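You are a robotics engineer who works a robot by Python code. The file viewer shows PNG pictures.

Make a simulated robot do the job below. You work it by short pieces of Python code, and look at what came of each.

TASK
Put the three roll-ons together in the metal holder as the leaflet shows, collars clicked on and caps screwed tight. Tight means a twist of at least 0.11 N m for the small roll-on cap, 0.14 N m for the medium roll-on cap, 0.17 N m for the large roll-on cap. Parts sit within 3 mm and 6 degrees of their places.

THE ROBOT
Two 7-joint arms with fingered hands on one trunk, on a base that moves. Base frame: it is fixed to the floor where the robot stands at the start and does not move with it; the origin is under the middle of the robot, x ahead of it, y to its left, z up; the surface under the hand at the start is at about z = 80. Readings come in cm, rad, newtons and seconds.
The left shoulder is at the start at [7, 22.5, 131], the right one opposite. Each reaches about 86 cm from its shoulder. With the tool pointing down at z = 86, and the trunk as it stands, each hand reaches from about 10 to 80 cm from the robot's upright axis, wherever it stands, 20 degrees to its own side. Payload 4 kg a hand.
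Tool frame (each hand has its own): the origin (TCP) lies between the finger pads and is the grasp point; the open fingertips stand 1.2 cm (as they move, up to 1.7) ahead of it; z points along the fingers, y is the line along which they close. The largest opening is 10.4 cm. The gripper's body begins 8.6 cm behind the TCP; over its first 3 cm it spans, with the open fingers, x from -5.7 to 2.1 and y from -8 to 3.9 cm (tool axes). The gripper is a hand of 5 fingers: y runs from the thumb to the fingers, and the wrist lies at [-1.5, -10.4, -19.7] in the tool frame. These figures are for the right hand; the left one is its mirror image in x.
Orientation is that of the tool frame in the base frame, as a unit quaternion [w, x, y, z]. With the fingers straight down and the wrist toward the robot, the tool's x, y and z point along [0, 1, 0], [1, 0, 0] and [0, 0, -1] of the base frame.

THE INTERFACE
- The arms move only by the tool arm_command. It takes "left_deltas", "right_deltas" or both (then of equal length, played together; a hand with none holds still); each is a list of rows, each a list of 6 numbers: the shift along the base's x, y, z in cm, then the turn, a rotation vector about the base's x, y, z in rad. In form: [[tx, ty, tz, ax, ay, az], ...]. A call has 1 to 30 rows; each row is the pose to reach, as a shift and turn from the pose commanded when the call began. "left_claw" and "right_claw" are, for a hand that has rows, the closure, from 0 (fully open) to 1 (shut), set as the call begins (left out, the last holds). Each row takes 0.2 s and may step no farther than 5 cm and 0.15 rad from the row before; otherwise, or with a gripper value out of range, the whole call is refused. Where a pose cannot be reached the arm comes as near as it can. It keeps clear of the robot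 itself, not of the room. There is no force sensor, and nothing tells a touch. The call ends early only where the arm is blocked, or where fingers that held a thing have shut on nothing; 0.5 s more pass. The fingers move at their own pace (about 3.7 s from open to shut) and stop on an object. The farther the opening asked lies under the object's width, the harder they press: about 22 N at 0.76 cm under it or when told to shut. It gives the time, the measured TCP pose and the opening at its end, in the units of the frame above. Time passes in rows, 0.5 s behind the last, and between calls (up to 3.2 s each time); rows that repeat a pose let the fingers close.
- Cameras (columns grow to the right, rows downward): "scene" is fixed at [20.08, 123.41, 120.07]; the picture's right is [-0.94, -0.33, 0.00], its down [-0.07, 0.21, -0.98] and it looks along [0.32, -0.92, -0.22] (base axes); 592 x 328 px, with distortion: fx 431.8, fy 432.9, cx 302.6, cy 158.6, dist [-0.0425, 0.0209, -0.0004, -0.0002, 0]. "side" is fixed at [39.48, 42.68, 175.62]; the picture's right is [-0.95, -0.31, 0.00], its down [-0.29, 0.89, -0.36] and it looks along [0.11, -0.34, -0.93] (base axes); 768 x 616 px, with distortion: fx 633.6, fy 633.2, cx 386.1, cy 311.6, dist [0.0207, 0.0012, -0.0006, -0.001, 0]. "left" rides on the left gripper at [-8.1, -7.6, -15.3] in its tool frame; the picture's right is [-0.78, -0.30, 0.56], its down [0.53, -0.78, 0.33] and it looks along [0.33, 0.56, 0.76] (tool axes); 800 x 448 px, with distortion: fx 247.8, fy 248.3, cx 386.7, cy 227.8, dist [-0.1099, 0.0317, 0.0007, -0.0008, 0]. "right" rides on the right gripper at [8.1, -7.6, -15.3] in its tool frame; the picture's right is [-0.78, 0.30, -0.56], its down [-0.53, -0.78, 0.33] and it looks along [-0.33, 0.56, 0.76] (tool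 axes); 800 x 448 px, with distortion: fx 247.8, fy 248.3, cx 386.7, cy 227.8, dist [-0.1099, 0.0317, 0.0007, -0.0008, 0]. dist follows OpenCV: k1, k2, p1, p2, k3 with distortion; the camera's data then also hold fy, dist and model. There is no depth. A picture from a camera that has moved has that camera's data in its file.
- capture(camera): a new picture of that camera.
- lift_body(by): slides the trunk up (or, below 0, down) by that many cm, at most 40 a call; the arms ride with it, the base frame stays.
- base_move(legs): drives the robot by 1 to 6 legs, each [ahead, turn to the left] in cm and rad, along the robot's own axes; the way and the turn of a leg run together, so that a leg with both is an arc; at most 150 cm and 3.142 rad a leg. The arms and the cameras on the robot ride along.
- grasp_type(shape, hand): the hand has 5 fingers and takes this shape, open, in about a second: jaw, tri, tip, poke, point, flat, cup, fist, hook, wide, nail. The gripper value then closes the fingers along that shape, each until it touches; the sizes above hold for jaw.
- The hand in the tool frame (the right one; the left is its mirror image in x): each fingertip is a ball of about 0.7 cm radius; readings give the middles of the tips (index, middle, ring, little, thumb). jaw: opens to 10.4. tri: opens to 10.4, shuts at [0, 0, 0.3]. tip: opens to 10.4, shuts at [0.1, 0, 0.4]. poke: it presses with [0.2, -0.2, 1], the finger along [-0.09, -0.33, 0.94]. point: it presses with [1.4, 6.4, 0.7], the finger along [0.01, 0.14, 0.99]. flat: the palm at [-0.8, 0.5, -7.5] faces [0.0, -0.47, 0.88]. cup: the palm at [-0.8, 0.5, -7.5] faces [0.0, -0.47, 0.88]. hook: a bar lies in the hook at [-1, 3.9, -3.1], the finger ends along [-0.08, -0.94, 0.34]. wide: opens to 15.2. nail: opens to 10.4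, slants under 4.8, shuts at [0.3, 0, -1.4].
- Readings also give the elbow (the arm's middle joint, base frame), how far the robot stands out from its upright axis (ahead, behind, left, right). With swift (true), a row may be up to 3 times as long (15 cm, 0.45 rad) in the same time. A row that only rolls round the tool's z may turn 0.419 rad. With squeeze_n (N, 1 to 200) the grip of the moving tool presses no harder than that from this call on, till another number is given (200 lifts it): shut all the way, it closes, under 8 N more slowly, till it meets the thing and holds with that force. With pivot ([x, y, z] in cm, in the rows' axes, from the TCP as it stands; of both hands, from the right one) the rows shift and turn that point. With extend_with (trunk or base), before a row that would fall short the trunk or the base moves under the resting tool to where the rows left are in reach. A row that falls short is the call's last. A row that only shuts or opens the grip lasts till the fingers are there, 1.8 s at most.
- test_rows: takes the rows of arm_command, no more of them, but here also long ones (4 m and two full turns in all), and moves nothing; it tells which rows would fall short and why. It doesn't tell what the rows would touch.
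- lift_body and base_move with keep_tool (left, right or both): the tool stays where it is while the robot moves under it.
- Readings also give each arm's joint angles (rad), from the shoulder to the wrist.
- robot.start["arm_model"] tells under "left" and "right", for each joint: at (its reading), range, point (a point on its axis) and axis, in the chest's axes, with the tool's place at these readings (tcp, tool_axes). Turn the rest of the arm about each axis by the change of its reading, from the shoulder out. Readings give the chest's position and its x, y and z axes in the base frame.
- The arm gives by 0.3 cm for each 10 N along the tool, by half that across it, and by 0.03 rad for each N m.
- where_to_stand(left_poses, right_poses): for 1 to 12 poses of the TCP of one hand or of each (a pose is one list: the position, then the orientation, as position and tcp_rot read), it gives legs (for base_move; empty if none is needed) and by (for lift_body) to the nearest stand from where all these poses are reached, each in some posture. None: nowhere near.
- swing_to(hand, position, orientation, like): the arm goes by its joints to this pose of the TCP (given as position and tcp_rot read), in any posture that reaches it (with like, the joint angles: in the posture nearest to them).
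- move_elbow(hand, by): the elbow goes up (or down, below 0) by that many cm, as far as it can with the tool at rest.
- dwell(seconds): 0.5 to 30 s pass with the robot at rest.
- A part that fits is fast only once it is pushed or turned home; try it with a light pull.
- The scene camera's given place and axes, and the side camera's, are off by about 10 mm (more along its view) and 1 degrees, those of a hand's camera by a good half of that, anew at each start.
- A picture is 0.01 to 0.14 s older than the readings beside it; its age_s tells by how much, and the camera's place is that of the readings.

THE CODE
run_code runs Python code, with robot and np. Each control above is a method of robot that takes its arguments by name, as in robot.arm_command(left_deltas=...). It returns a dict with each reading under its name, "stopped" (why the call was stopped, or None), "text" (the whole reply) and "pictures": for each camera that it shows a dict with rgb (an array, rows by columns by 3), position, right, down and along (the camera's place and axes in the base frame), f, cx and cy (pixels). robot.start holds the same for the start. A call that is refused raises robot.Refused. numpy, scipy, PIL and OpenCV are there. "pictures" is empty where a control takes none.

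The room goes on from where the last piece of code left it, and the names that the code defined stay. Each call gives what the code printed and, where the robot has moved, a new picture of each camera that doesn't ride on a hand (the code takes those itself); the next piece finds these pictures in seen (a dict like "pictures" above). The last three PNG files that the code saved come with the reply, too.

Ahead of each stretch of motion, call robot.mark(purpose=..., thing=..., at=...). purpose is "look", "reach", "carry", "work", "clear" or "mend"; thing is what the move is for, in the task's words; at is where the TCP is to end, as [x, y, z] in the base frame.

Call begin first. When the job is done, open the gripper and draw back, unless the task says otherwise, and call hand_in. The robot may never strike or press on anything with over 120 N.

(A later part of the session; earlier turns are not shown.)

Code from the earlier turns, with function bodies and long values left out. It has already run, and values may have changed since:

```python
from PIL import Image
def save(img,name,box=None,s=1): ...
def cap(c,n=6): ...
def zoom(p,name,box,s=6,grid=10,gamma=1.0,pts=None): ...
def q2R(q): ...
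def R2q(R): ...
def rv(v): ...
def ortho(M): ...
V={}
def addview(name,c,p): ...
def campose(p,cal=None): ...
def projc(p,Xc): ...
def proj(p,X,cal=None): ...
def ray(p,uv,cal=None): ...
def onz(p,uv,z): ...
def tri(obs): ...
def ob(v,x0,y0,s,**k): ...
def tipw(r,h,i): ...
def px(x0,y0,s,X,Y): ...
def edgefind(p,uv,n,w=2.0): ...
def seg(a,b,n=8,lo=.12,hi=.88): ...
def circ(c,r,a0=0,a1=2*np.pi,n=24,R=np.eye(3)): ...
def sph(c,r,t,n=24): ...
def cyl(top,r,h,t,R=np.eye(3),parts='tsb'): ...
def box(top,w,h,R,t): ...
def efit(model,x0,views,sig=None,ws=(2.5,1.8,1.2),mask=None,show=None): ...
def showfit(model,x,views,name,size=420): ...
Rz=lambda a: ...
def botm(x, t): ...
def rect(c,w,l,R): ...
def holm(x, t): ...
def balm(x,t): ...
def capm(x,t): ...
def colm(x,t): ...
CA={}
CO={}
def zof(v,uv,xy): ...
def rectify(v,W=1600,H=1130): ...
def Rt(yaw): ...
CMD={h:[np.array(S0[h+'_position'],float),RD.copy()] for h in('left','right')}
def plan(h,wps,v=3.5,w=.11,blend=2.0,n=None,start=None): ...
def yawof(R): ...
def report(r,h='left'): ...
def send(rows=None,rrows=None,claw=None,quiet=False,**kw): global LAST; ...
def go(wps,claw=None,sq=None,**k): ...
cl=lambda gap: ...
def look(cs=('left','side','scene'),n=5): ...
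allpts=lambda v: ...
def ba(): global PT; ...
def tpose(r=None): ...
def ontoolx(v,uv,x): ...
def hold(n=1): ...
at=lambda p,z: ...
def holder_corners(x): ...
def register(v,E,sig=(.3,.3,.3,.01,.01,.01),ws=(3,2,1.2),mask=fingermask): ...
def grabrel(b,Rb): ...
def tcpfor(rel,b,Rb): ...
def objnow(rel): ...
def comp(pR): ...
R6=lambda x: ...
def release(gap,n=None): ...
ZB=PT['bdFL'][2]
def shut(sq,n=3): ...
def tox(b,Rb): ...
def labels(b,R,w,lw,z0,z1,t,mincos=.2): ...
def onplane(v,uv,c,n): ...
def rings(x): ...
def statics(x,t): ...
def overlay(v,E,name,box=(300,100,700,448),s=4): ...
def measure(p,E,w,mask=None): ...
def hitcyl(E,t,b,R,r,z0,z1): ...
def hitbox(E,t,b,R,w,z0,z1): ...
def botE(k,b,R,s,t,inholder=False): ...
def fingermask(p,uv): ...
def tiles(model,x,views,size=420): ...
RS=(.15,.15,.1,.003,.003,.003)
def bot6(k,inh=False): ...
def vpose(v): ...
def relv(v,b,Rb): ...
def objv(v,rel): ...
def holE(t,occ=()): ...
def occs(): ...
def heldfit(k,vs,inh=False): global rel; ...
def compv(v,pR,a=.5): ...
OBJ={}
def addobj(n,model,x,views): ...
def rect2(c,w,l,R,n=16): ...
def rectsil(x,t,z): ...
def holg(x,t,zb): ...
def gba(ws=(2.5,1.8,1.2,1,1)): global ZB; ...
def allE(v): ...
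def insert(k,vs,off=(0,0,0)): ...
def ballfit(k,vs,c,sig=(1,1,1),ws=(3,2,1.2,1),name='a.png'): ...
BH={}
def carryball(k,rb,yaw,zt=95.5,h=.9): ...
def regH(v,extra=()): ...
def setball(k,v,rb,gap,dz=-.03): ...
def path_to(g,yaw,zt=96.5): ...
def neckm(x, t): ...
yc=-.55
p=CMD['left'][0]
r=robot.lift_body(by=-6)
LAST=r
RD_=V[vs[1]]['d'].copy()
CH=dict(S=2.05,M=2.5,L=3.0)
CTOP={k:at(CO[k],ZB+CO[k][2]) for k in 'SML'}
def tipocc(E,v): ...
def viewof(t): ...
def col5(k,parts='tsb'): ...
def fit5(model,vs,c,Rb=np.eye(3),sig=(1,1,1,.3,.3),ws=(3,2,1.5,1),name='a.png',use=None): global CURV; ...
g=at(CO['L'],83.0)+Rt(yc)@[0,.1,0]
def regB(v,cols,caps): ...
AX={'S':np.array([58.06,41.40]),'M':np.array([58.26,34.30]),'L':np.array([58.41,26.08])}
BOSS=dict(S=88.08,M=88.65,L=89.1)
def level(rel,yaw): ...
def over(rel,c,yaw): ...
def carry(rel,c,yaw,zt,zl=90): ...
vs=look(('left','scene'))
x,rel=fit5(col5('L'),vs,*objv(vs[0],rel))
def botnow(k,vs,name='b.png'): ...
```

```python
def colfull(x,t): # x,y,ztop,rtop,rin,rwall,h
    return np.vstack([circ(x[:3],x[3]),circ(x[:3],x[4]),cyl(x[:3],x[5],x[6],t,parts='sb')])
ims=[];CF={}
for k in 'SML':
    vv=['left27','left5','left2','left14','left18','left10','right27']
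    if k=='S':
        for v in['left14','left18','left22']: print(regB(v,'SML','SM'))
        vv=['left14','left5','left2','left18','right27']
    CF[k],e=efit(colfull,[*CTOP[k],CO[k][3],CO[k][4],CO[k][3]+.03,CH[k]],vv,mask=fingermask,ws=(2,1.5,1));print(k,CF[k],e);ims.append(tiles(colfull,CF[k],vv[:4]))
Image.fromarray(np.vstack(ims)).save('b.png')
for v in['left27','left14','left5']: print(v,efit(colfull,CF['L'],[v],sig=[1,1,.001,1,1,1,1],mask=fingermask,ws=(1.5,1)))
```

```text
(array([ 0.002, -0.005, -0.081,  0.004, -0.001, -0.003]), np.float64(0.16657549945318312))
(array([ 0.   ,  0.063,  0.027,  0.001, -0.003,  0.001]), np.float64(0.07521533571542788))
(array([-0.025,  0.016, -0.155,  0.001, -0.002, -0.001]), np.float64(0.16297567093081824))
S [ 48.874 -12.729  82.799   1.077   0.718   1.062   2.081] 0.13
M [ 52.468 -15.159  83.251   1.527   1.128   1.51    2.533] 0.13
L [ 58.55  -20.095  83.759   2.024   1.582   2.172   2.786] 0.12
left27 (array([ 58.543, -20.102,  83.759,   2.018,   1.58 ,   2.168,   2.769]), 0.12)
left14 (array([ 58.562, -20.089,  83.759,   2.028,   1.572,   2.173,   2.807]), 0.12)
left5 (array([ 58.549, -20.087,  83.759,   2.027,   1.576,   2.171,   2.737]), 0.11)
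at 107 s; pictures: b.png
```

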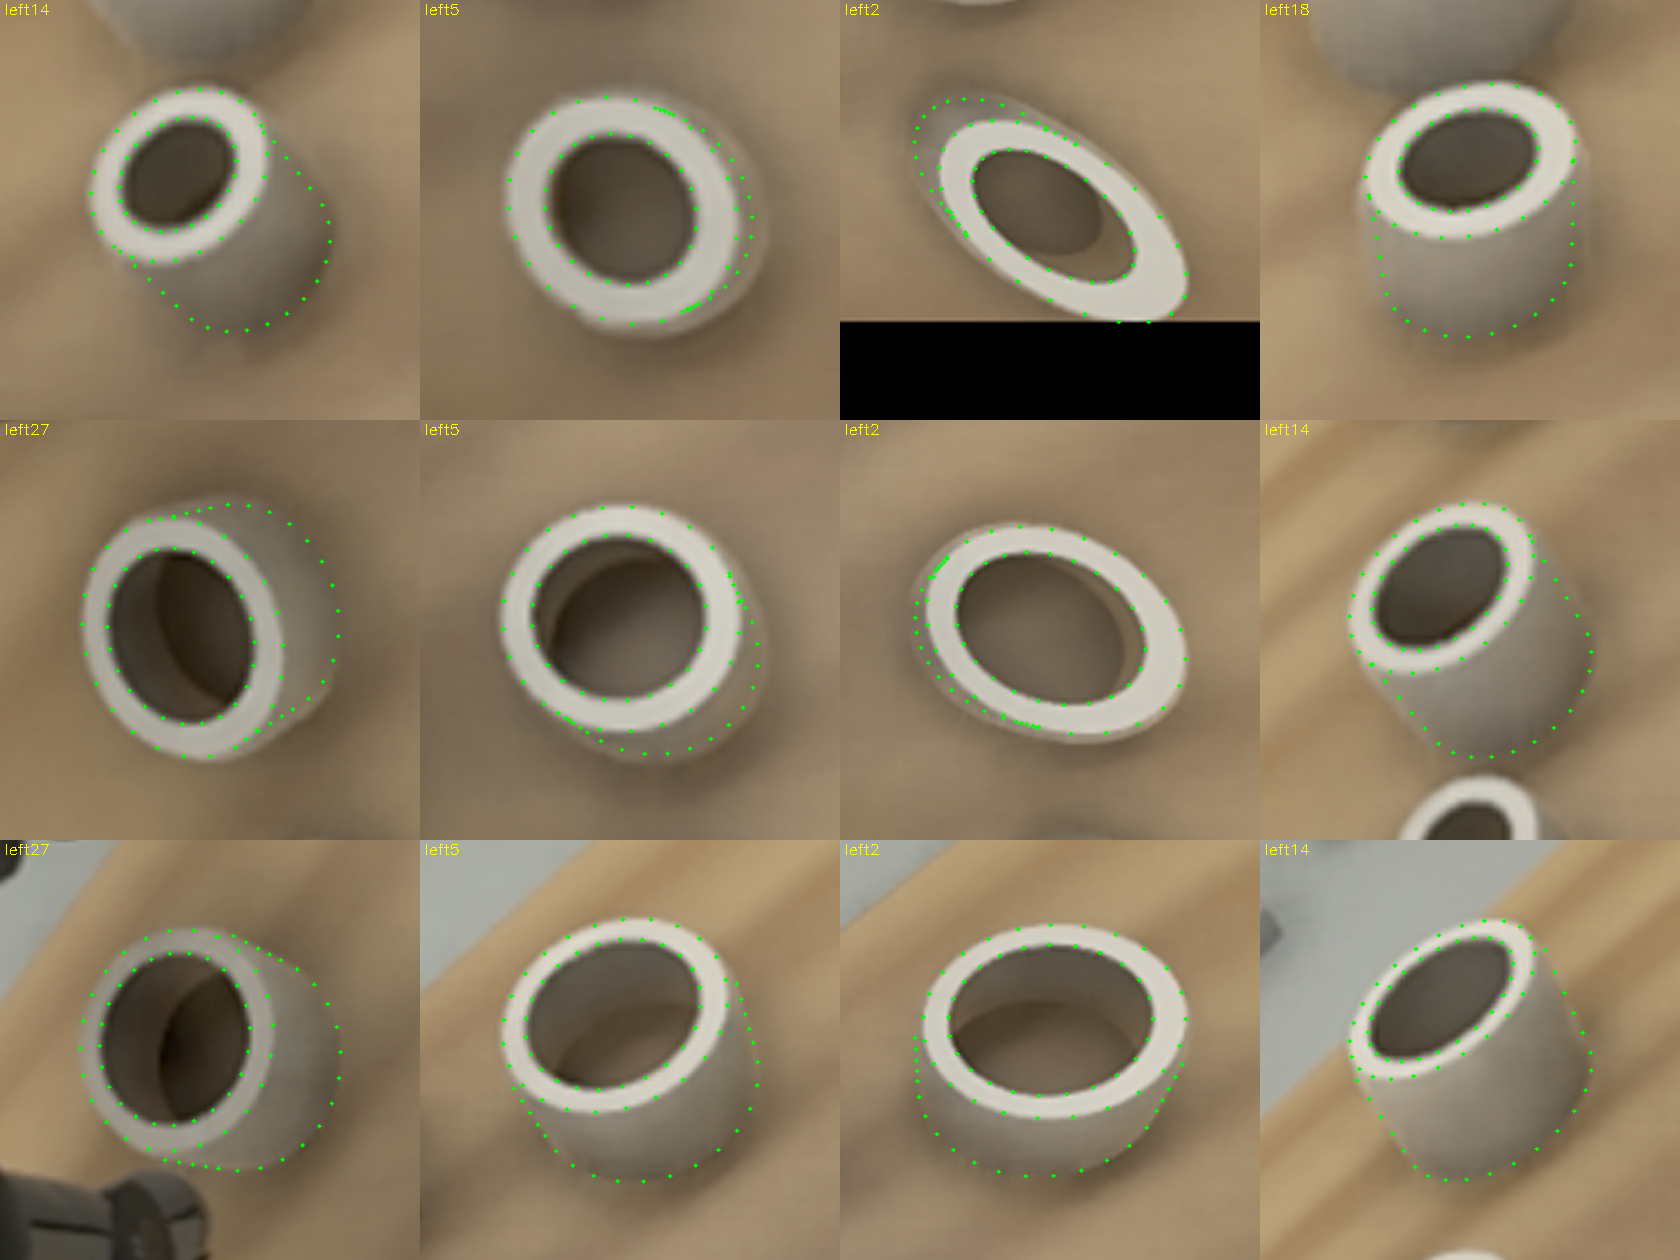

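```python
def colE(top,R,s,t):
    rt,ri,rw,h=s;top=np.array(top);return np.vstack([circ(top,rt,R=R),circ(top,ri,R=R,n=36),cyl(top-.3*R[:,2],rw,h-.3,t,R,parts='sb')])
for k in 'SML':
    vv=['left27','left5','left2','left14','left18','left10','right27'] if k!='S' else ['left14','left5','left2','left18','right27']
    x0=CF[k].copy();x0[5]=x0[3]+.145;x0[6]=x0[2]-80.96
    CF[k],e=efit(lambda x,t:colE(x[:3],np.eye(3),x[3:],t),x0,vv,mask=fingermask,ws=(1.5,1));print(k,CF[k],e);CH[k]=CF[k][6]
def col5(k,sel=slice(None)):
    def m(x,t):
        E=colE(x[:3],rv([x[3],x[4],0]),CF[k][3:],t)[sel];return np.c_[E,tipocc(E,viewof(t))]
    return m
fit5(col5('L'),['left28','right28'],CTOP['L'],name='b.png')
x,rel=fit5(col5('L'),vs,x[:3]+[.1,.1,-.2],ws=(2,1.5,1));print(x[:2]-AX['L'])
fit5(col5('L'),vs,x[:3],ws=(2,1.5,1),use=vs[:1],name='c.png')
print(efit(lambda x,t:balm(x,t),[*AX['L'],90.84,1.752],vs[:1],sig=[1,1,.001,.001],ws=(1.5,1),mask=lambda p,uv:(uv[:,0]>423)|((uv[:,0]<397)&(uv[:,1]<291)&(uv[:,1]>270))))
```

```text
S [ 48.873 -12.73   82.797   1.077   0.717   1.225   1.844] 0.13
M [ 52.469 -15.159  83.249   1.528   1.128   1.674   2.285] 0.12
L [ 58.549 -20.095  83.76    2.024   1.582   2.172   2.786] 0.12
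fit [ 58.411 -20.223  84.071   0.003   0.026] 0.2 in tool [-0.11  -0.103 -1.06 ] axis [ 0.011  0.024 -1.   ]
fit [58.428 26.119 95.161  0.035  0.003] 0.28 in tool [ 0.006  0.007 -0.829] axis [-0.002 -0.    -1.   ]
[0.018 0.039]
fit [58.408 26.112 95.19   0.026  0.002] 0.13 in tool [ 0.    -0.014 -0.858] axis [ 0.007 -0.001 -1.   ]
(array([58.414, 26.106, 90.84 ,  1.752]), 0.04)
at 107 s; pictures: b.png, a.png, c.png
```

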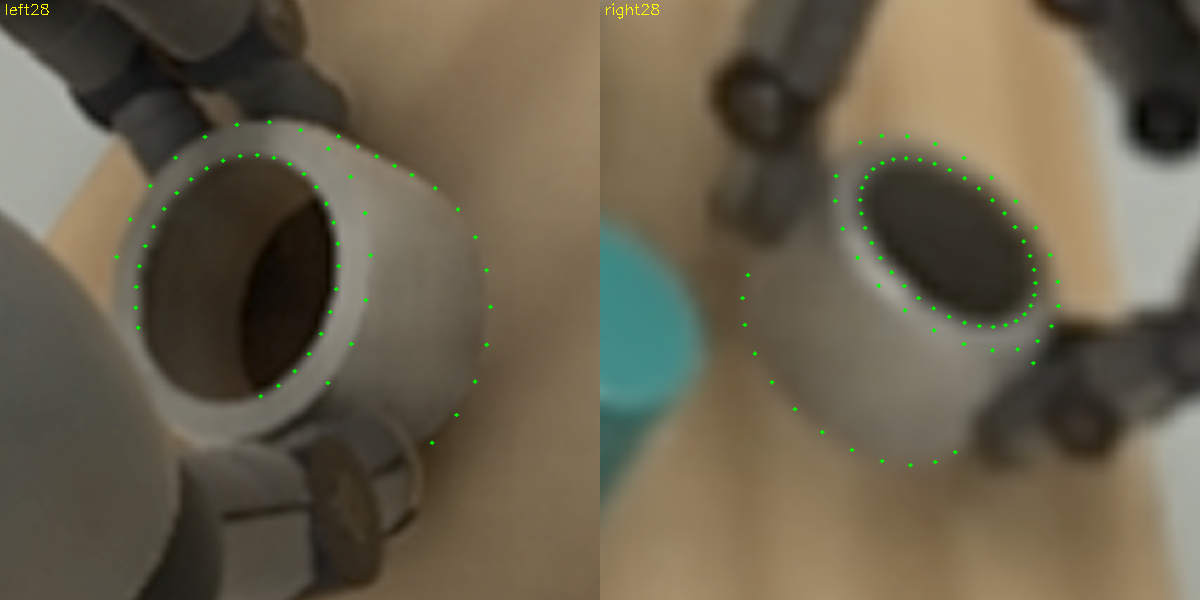

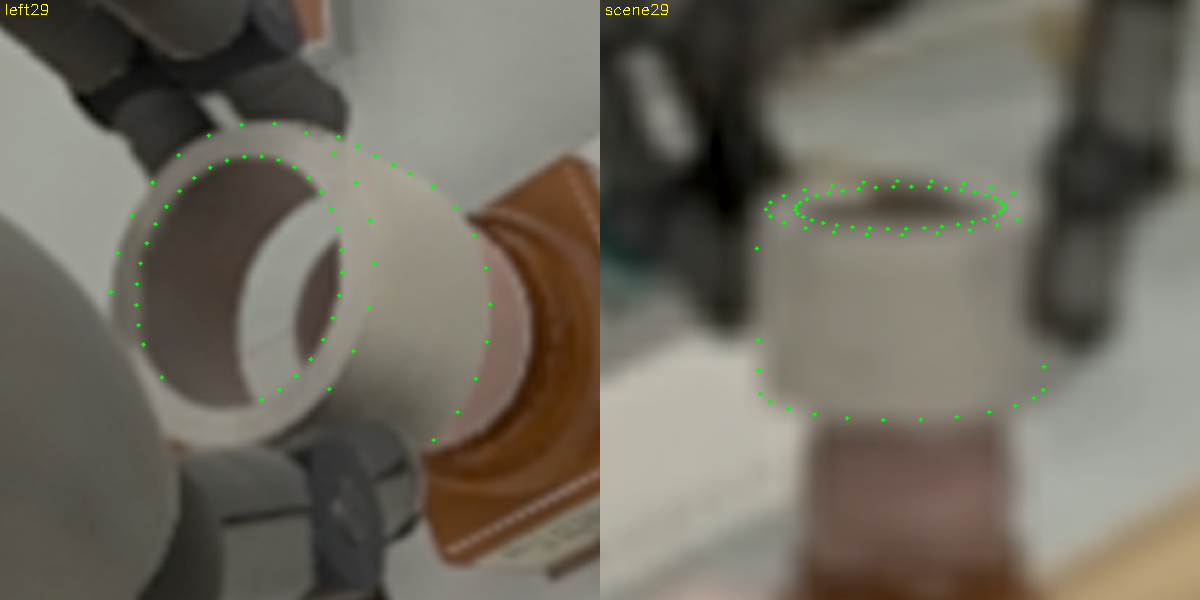

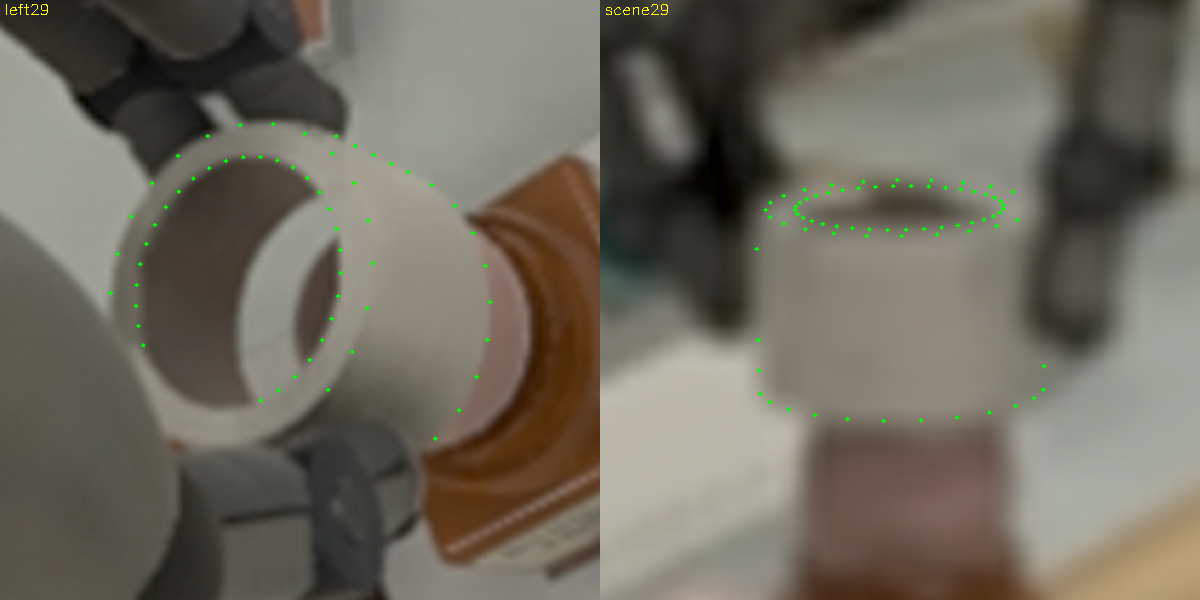

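```python
AX['L']=np.array([58.41,26.09]);rel=(np.array([0.005,0,-.84]),np.diag([1,-1,-1.]))
w1=compv(vs[0],over(rel,at(AX['L'],94.4),0));w2=compv(vs[0],over(rel,at(AX['L'],91.85),0))
go([(*w1,.5),(*w2,.45)],blend=1)
def colcheck(k,name='a.png'):
    global rel,vs
    vs=look(('left','scene'));regH(vs[0]);x,r=fit5(col5(k),vs,*objv(vs[0],rel),use=vs[:1],ws=(2.5,1.5,1),name=name)
    print('off axis',x[:2]-AX[k],'foot over boss',x[2]-CH[k]-BOSS[k],'hand-cmd',vpose(vs[0])[0]-CMD['left'][0]);print(LAST['left_fingertips']);botnow(k,vs[:1])
    zoom(V[vs[0]],'b.png',(340,220,480,340),8,gamma=.6);c=proj(V[vs[1]],at(AX[k],90)).astype(int);zoom(V[vs[1]],'c.png',(c[0]-30,c[1]-28,c[0]+30,c[1]+32),12,gamma=.6)
    return x,r
x,r2=colcheck('L')
```

```text
t 108.9 stop None pos [58.4, 26.11, 91.13] err [-0.051 -0.006  0.097] rerr [ 0.002  0.002 -0.001] gap 3.27
['left30', 'scene30']
fit [58.345 26.04  91.979  0.003 -0.003] 0.11 in tool [-0.021 -0.029 -0.923] axis [-0.002 -0.003 -1.   ]
off axis [-0.065 -0.05 ] foot over boss 0.09277675389878937 hand-cmd [-0.078 -0.055  0.023]
[[-0.87, 2.25, 0.32], [0.88, 2.45, 0.4], [2.6, -0.46, -6.53], [3.69, -0.62, -7.03], [0.03, -2.68, 0.32]]
bottle L [58.323 26.003 81.324 -0.004  0.004  0.025] 0.19 moved [-0.069 -0.026 -0.007]
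at 109 s; pictures: scene, side, a.png, b.png, c.png
```

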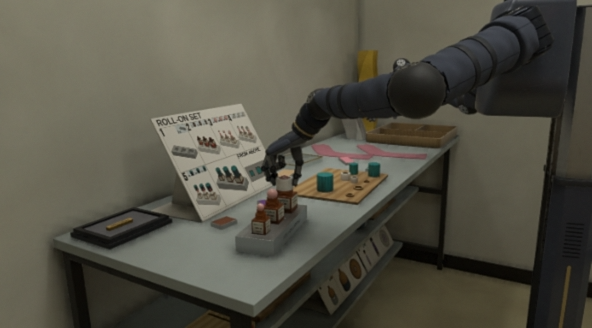

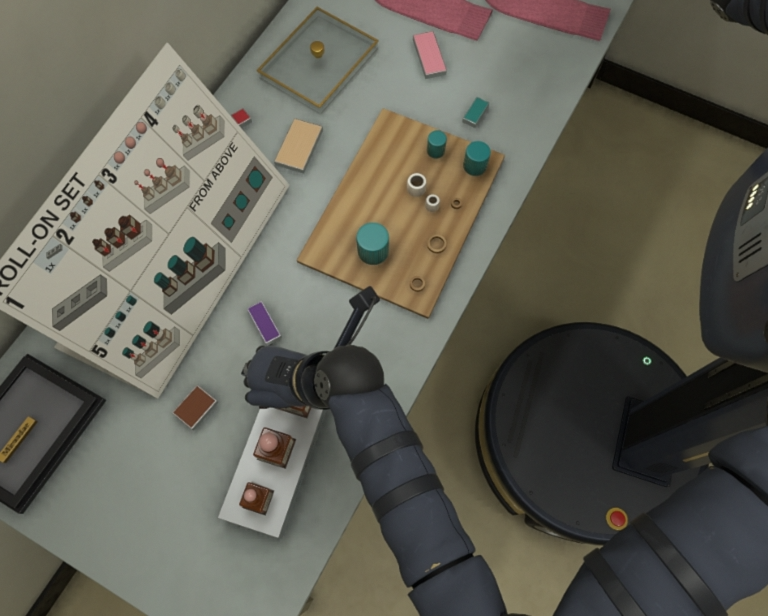

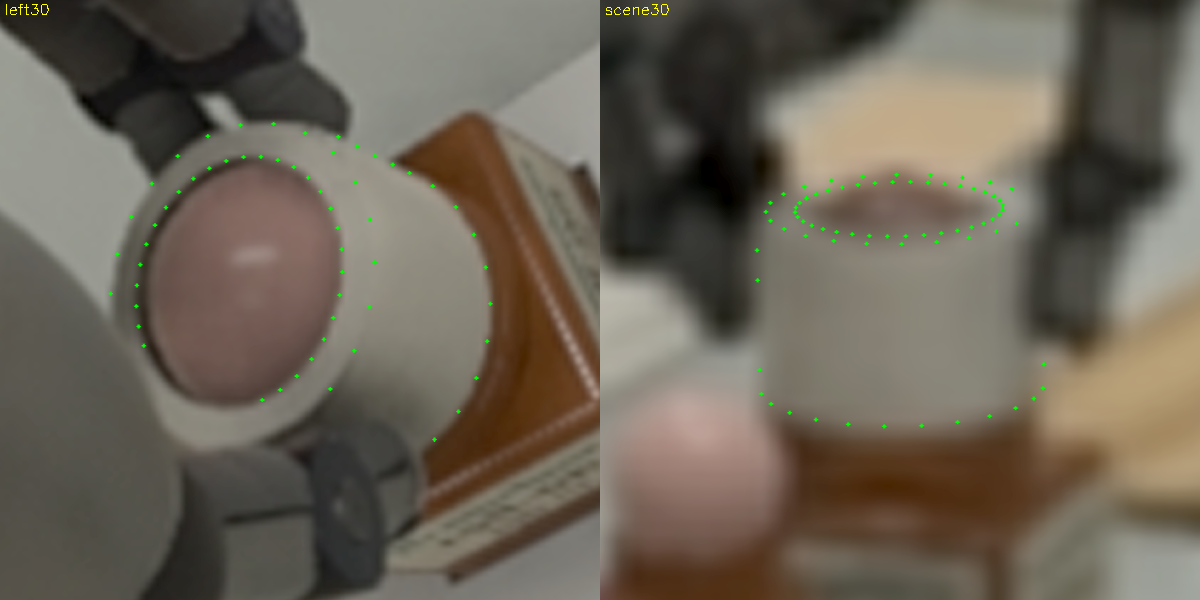

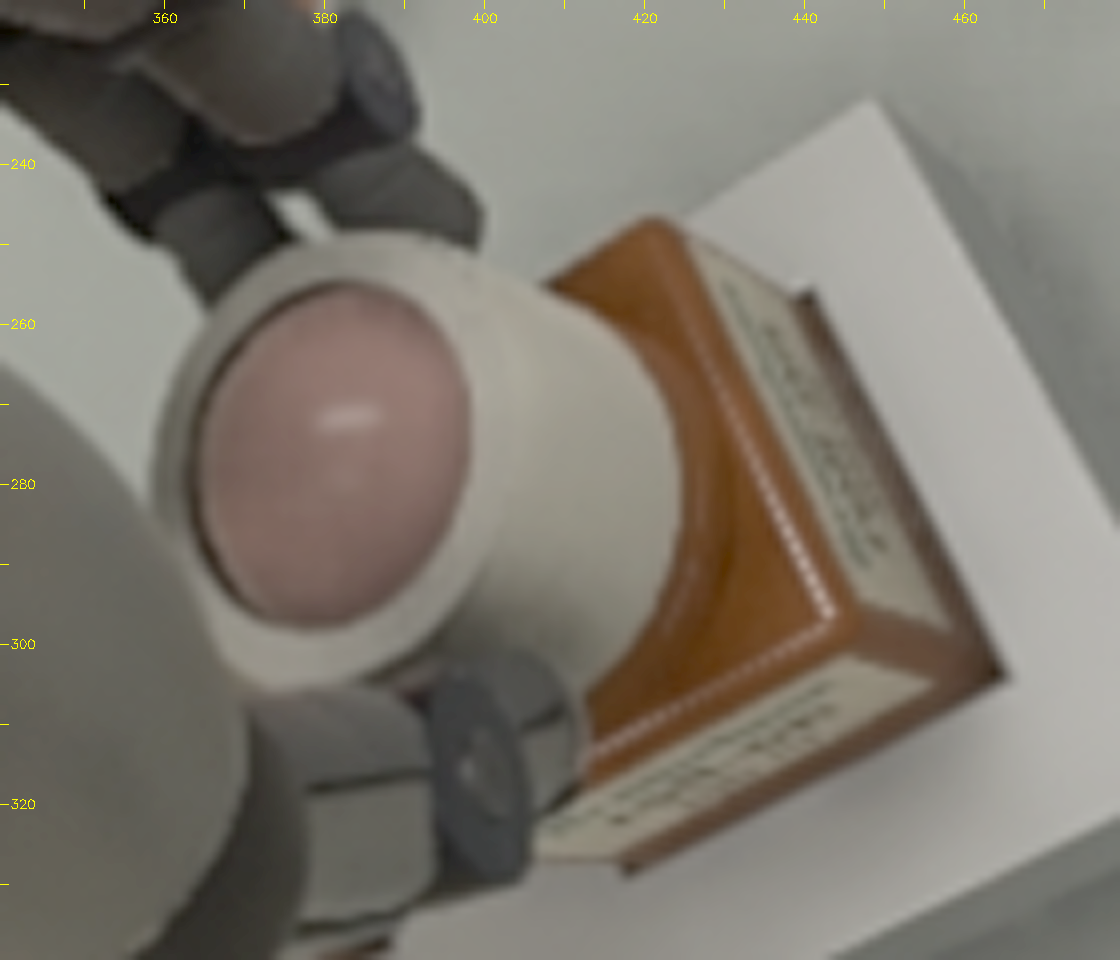

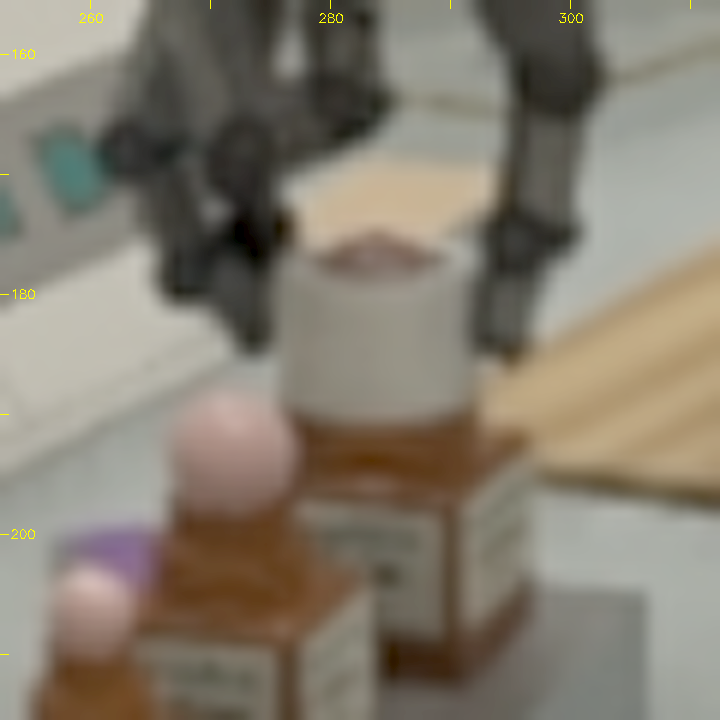

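```python
robot.mark(purpose='work',thing='large roll-on collar',at=(CMD['left'][0]-[0,0,.3]).tolist())
zs=CMD['left'][0][2]
send([[0,0,-d,0,0,0] for d in(.2,.45,.7,.9,1.0)])
x,r2=colcheck('L')
```

```text
t 110.0 stop None pos [58.49, 26.05, 90.95] err [ 0.039 -0.066  0.917] rerr [-0.    -0.007 -0.001] gap 3.3
['left31', 'scene31']
fit [58.361 26.014 91.948  0.003 -0.001] 0.12 in tool [-0.025 -0.064 -1.083] axis [-0.004  0.006 -1.   ]
off axis [-0.049 -0.076] foot over boss 0.061453920693239183 hand-cmd [-0.019 -0.078  0.832]
[[-0.87, 2.25, 0.32], [0.87, 2.37, 0.32], [2.6, -0.46, -6.53], [3.69, -0.62, -7.03], [0.03, -2.68, 0.32]]
bottle L [58.337 26.015 81.324 -0.004  0.004  0.024] 0.13 moved [-0.055 -0.014 -0.008]
at 110 s; pictures: scene, side, a.png, b.png, c.png
```

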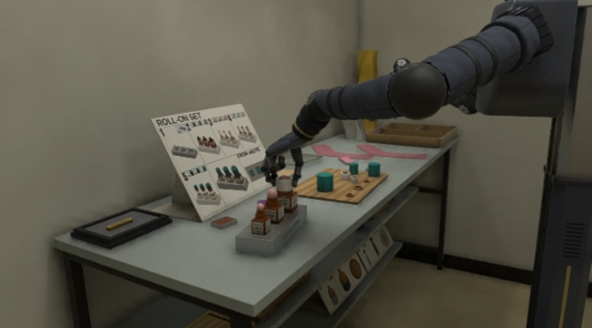

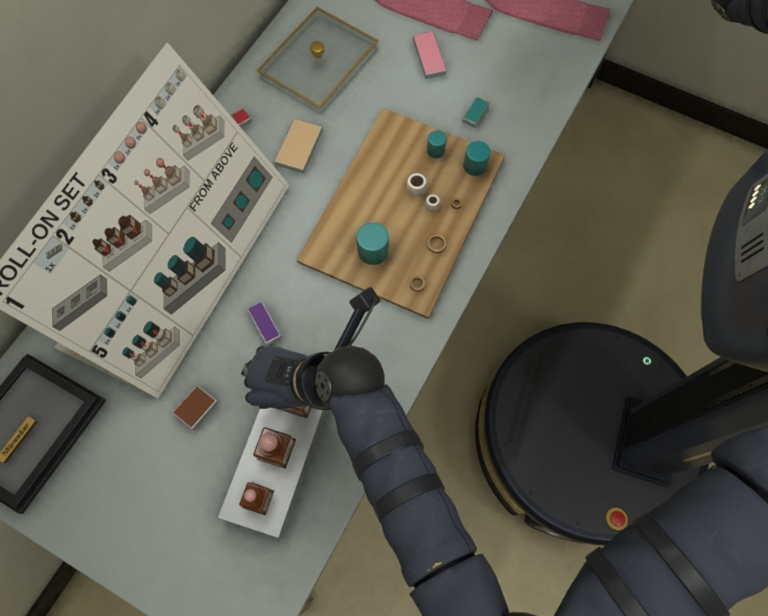

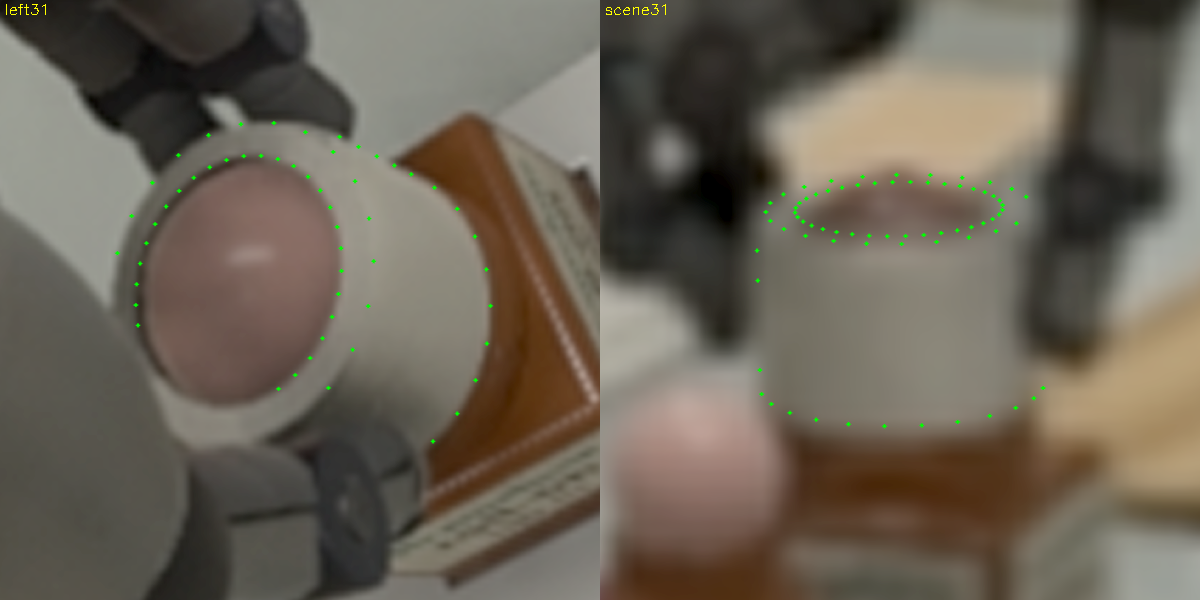

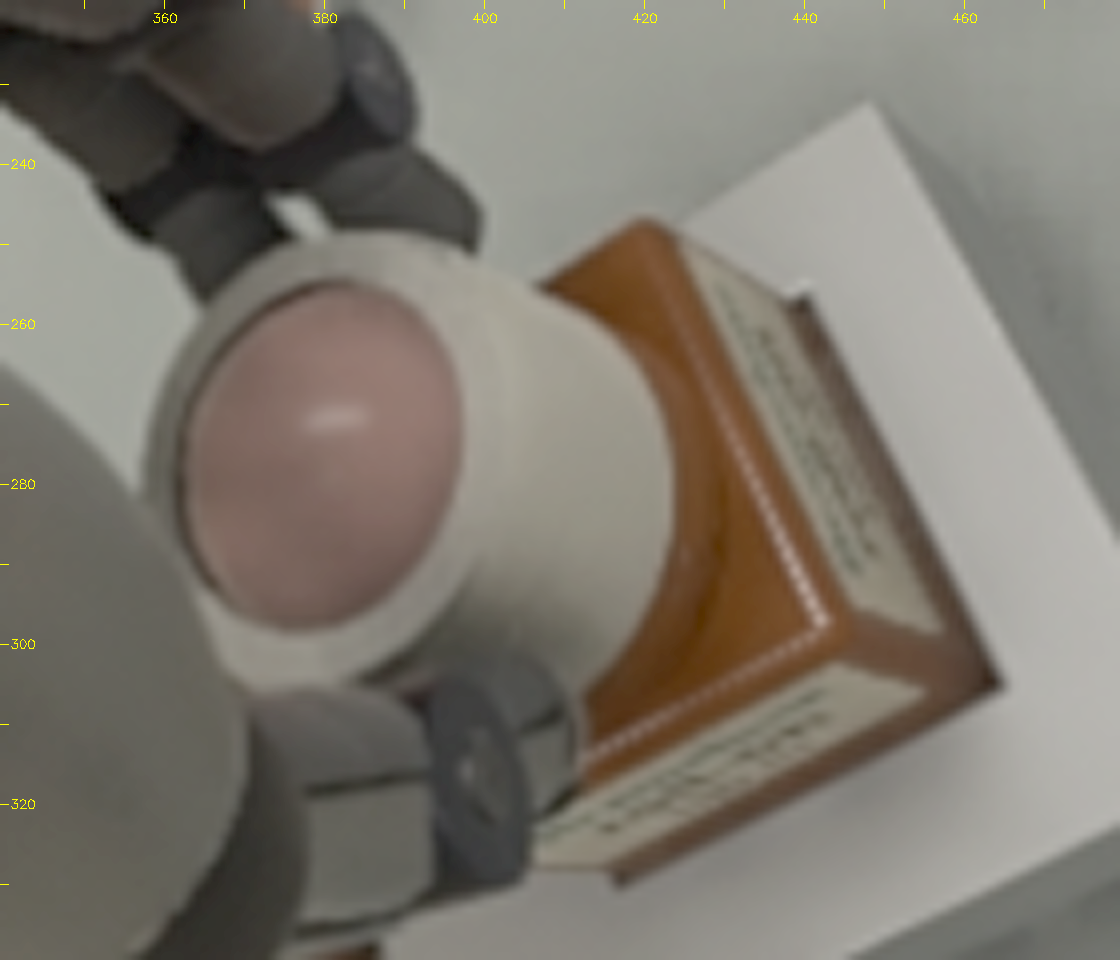

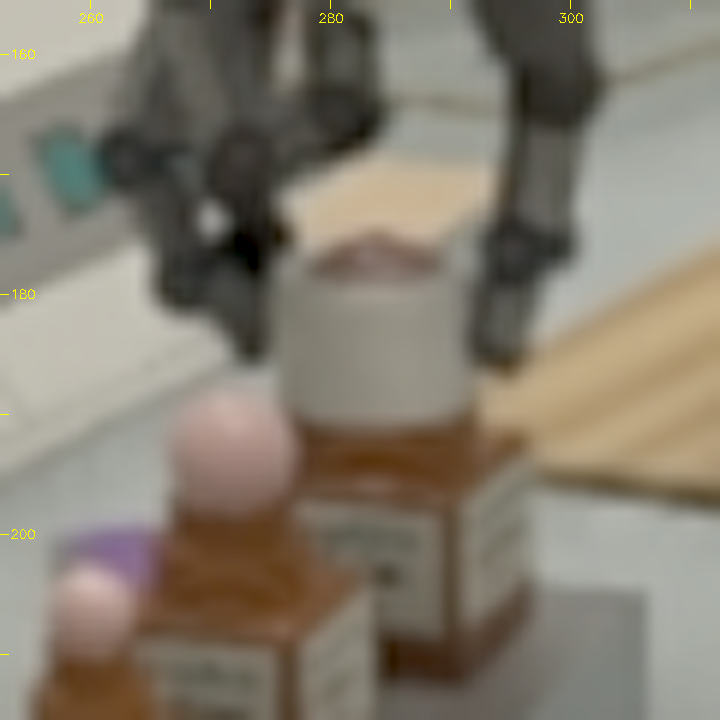

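```python
def pulltest(k,up):
    global vs
    v0=vs
    send([[0,0,up*d,0,0,0] for d in(.4,.75,1.)])
    vs=look(('left','scene'));regH(vs[0]);x,r=fit5(col5(k),vs,*objv(vs[0],r2),use=vs[:1],ws=(2.5,1.5,1))
    best=[]
    for dz in(0,.5):
        y,e=efit(lambda x,t:bot6(k,True)(x,t)[:-24],BH[k]+[0,0,dz,0,0,0],vs,sig=[1,1,1,.01,.01,.3],ws=(2,1.5,1.2,1),mask=fingermask);best.append((e,y[2]-BH[k][2]))
    print('collar up',x[2]-CH[k]-BOSS[k],'bottle (err,up)',best)
    c=proj(V[vs[1]],at(AX[k],88)).astype(int)
    zoom(np.hstack([V[v[0]]['rgb'][235:335,350:475] for v in(v0,vs)]),'b.png',(0,0,250,100),6,gamma=.6,grid=0)
    zoom(np.hstack([V[v[1]]['rgb'][c[1]-32:c[1]+30,c[0]-28:c[0]+28] for v in(v0,vs)]),'c.png',(0,0,112,62),12,gamma=.6,grid=0)
    return x,r
x,r3=pulltest('L',1.45)
```

```text
t 111.1 stop None pos [58.36, 26.08, 91.33] err [-0.091 -0.036 -0.153] rerr [ 0.001  0.006 -0.002] gap 3.23
['left32', 'scene32']
fit [58.228 26.025 92.368  0.004 -0.003] 0.1 in tool [-0.058 -0.088 -1.006] axis [-0.004 -0.004 -1.   ]
collar up 0.4812959564075925 bottle (err,up) [(0.22, np.float64(0.33046261154443357)), (0.21, np.float64(0.32414163720766))]
at 111 s; pictures: scene, side, a.png, b.png, c.png
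```

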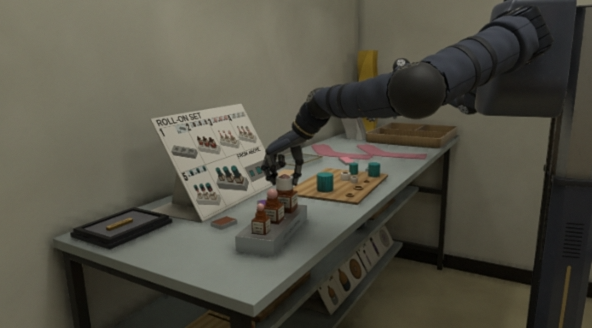

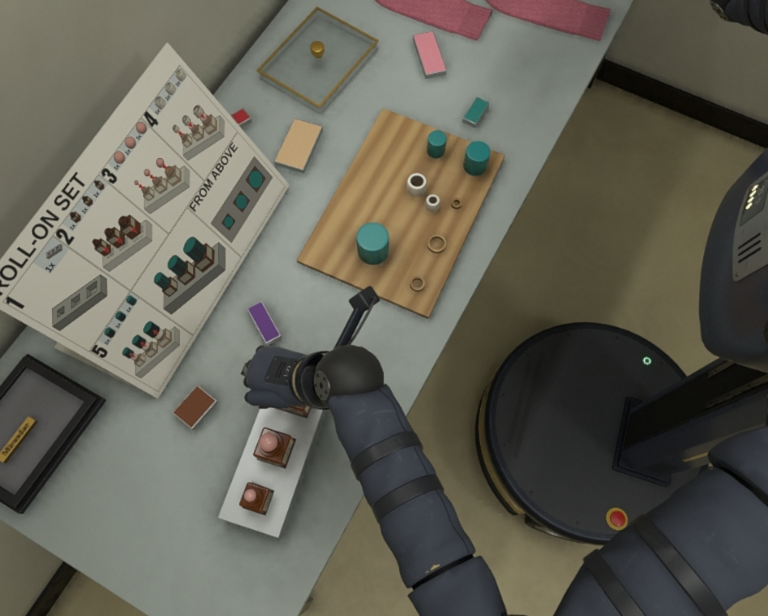

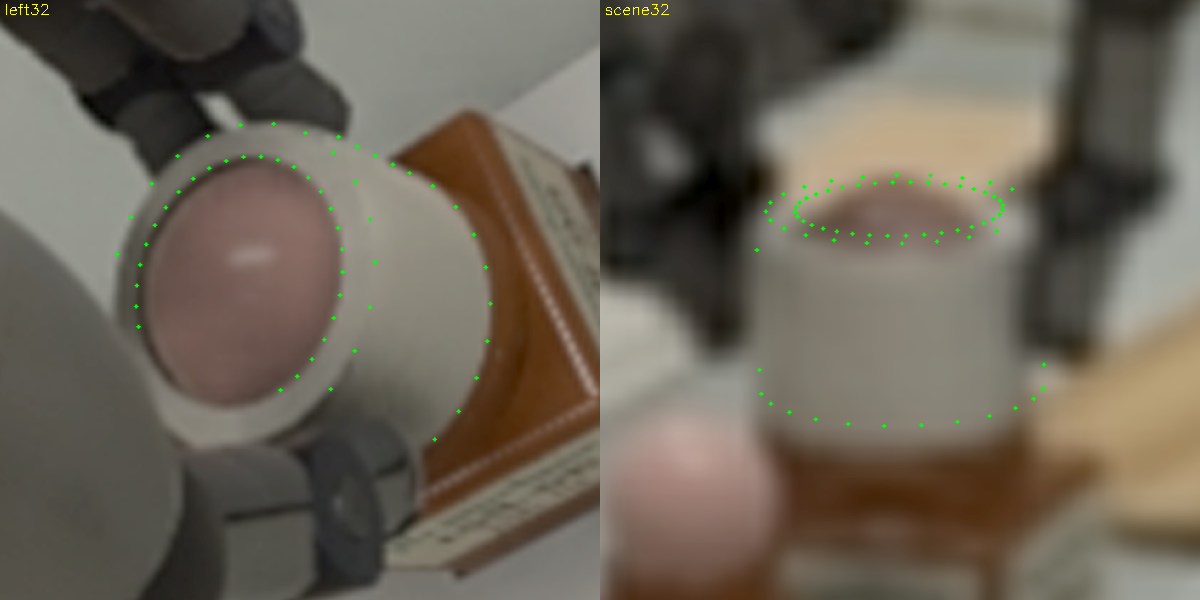

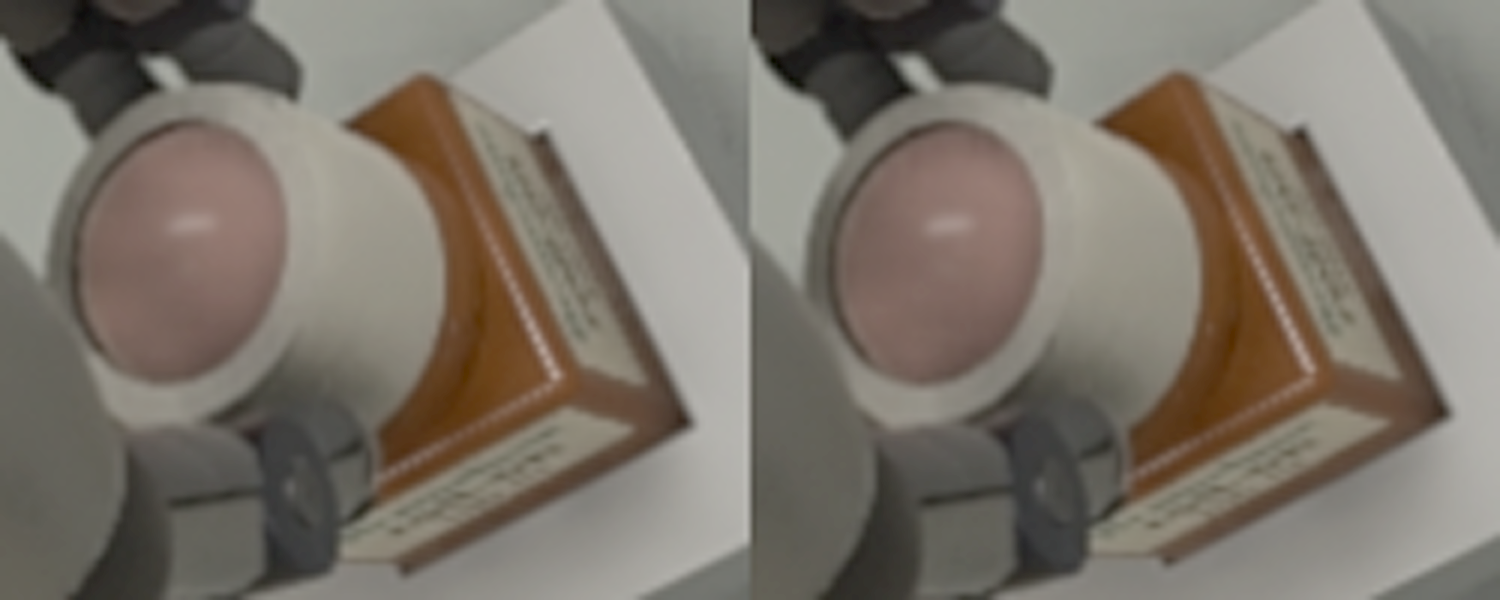

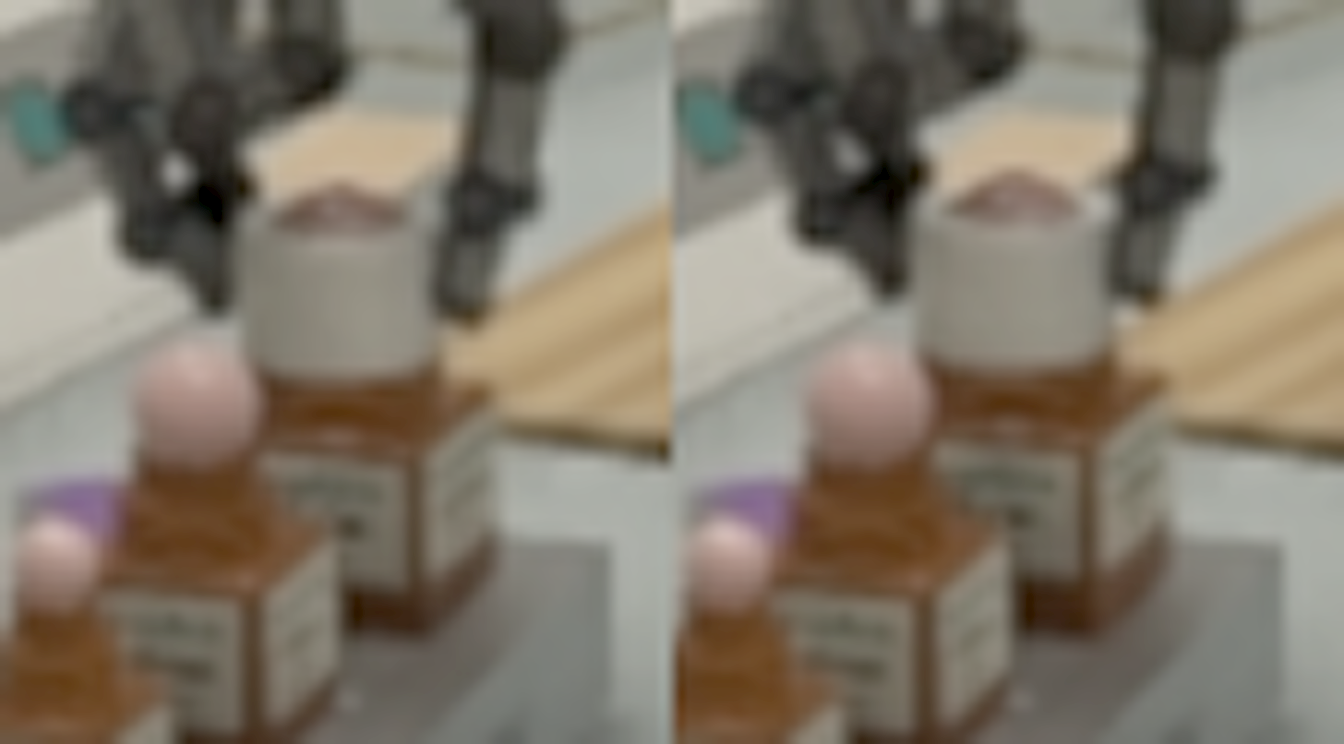

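```python
send([[.03,0,-d,0,0,0] for d in(.35,.65)])
robot.mark(purpose='clear',thing='large roll-on collar',at=at(CMD['left'][0],96.5).tolist())
release(5.6)
for yc in(.25,.15,.05):
    g=at(CO['M'],82.6)+Rt(yc)@[0,.03,0]
    t=robot.test_rows(left_deltas=plan('left',path_to(g,yc),v=3.8).tolist())['text'].split('\n')[0];print(yc,t[:100])
    if 'every' in t: break
robot.mark(purpose='reach',thing='medium roll-on collar',at=g.tolist())
go(path_to(g,yc),v=3.8)
vs=look(('left','right','side','scene'));V[vs[1]]['d']=RD_;print(regB(vs[0],'M','SM'))
x,rel=fit5(col5('M'),vs[:2],CTOP['M'],name='b.png')
assert np.abs(rel[0][:2]).max()<.3
shut(20,1)
vs=look(('left','right'));V[vs[1]]['d']=RD_;print(regB(vs[0],'','SM'))
x,rel=fit5(col5('M'),vs,CTOP['M'])
```

```text
t 111.7 stop None pos [58.49, 26.1, 91.12] err [ 0.009 -0.016  0.287] rerr [ 0.001  0.    -0.001] gap 3.23
t 113.2 stop None pos [58.5, 26.09, 90.8] err [ 0.019 -0.026 -0.033] rerr [ 0.001  0.003 -0.001] gap 5.65
0.25 every row is in reach
t 117.8 stop None pos [52.43, -15.12, 82.54] err [-0.069  0.033 -0.06 ] rerr [ 0.003  0.    -0.003] gap 5.63
['left33', 'right33', 'side33', 'scene33']
(array([-0.091,  0.058, -0.1  ,  0.005, -0.004,  0.001]), np.float64(0.12418425421082607))
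fit [ 52.425 -15.236  83.376  -0.003   0.001] 0.25 in tool [-0.001  0.128 -0.757] axis [ 0.008  0.007 -1.   ]
t 119.9 stop None pos [52.42, -15.1, 82.56] err [-0.079  0.053 -0.04 ] rerr [ 0.003  0.    -0.003] gap 2.51
[[-0.88, 1.87, 0.36], [0.91, 1.89, 0.39], [2.53, -0.74, -6.02], [3.54, -0.77, -6.54], [-0.04, -2.09, 0.35]]
t 120.4 stop None pos [52.41, -15.11, 82.56] err [-0.089  0.043 -0.04 ] rerr [ 0.003  0.    -0.003] gap 2.5
[[-0.88, 1.87, 0.36], [0.91, 1.89, 0.39], [2.47, -0.71, -6.26], [3.64, -0.61, -6.81], [-0.04, -2.09, 0.35]]
['left34', 'right34']
(array([-0.127,  0.056, -0.104,  0.005, -0.002,  0.001]), np.float64(0.19859211261044762))
fit [ 52.355 -15.347  83.472  -0.022   0.026] 0.23 in tool [-0.109  0.042 -0.834] axis [ 0.02   0.036 -0.999]
at 120 s; pictures: scene, side, b.png, a.png
```

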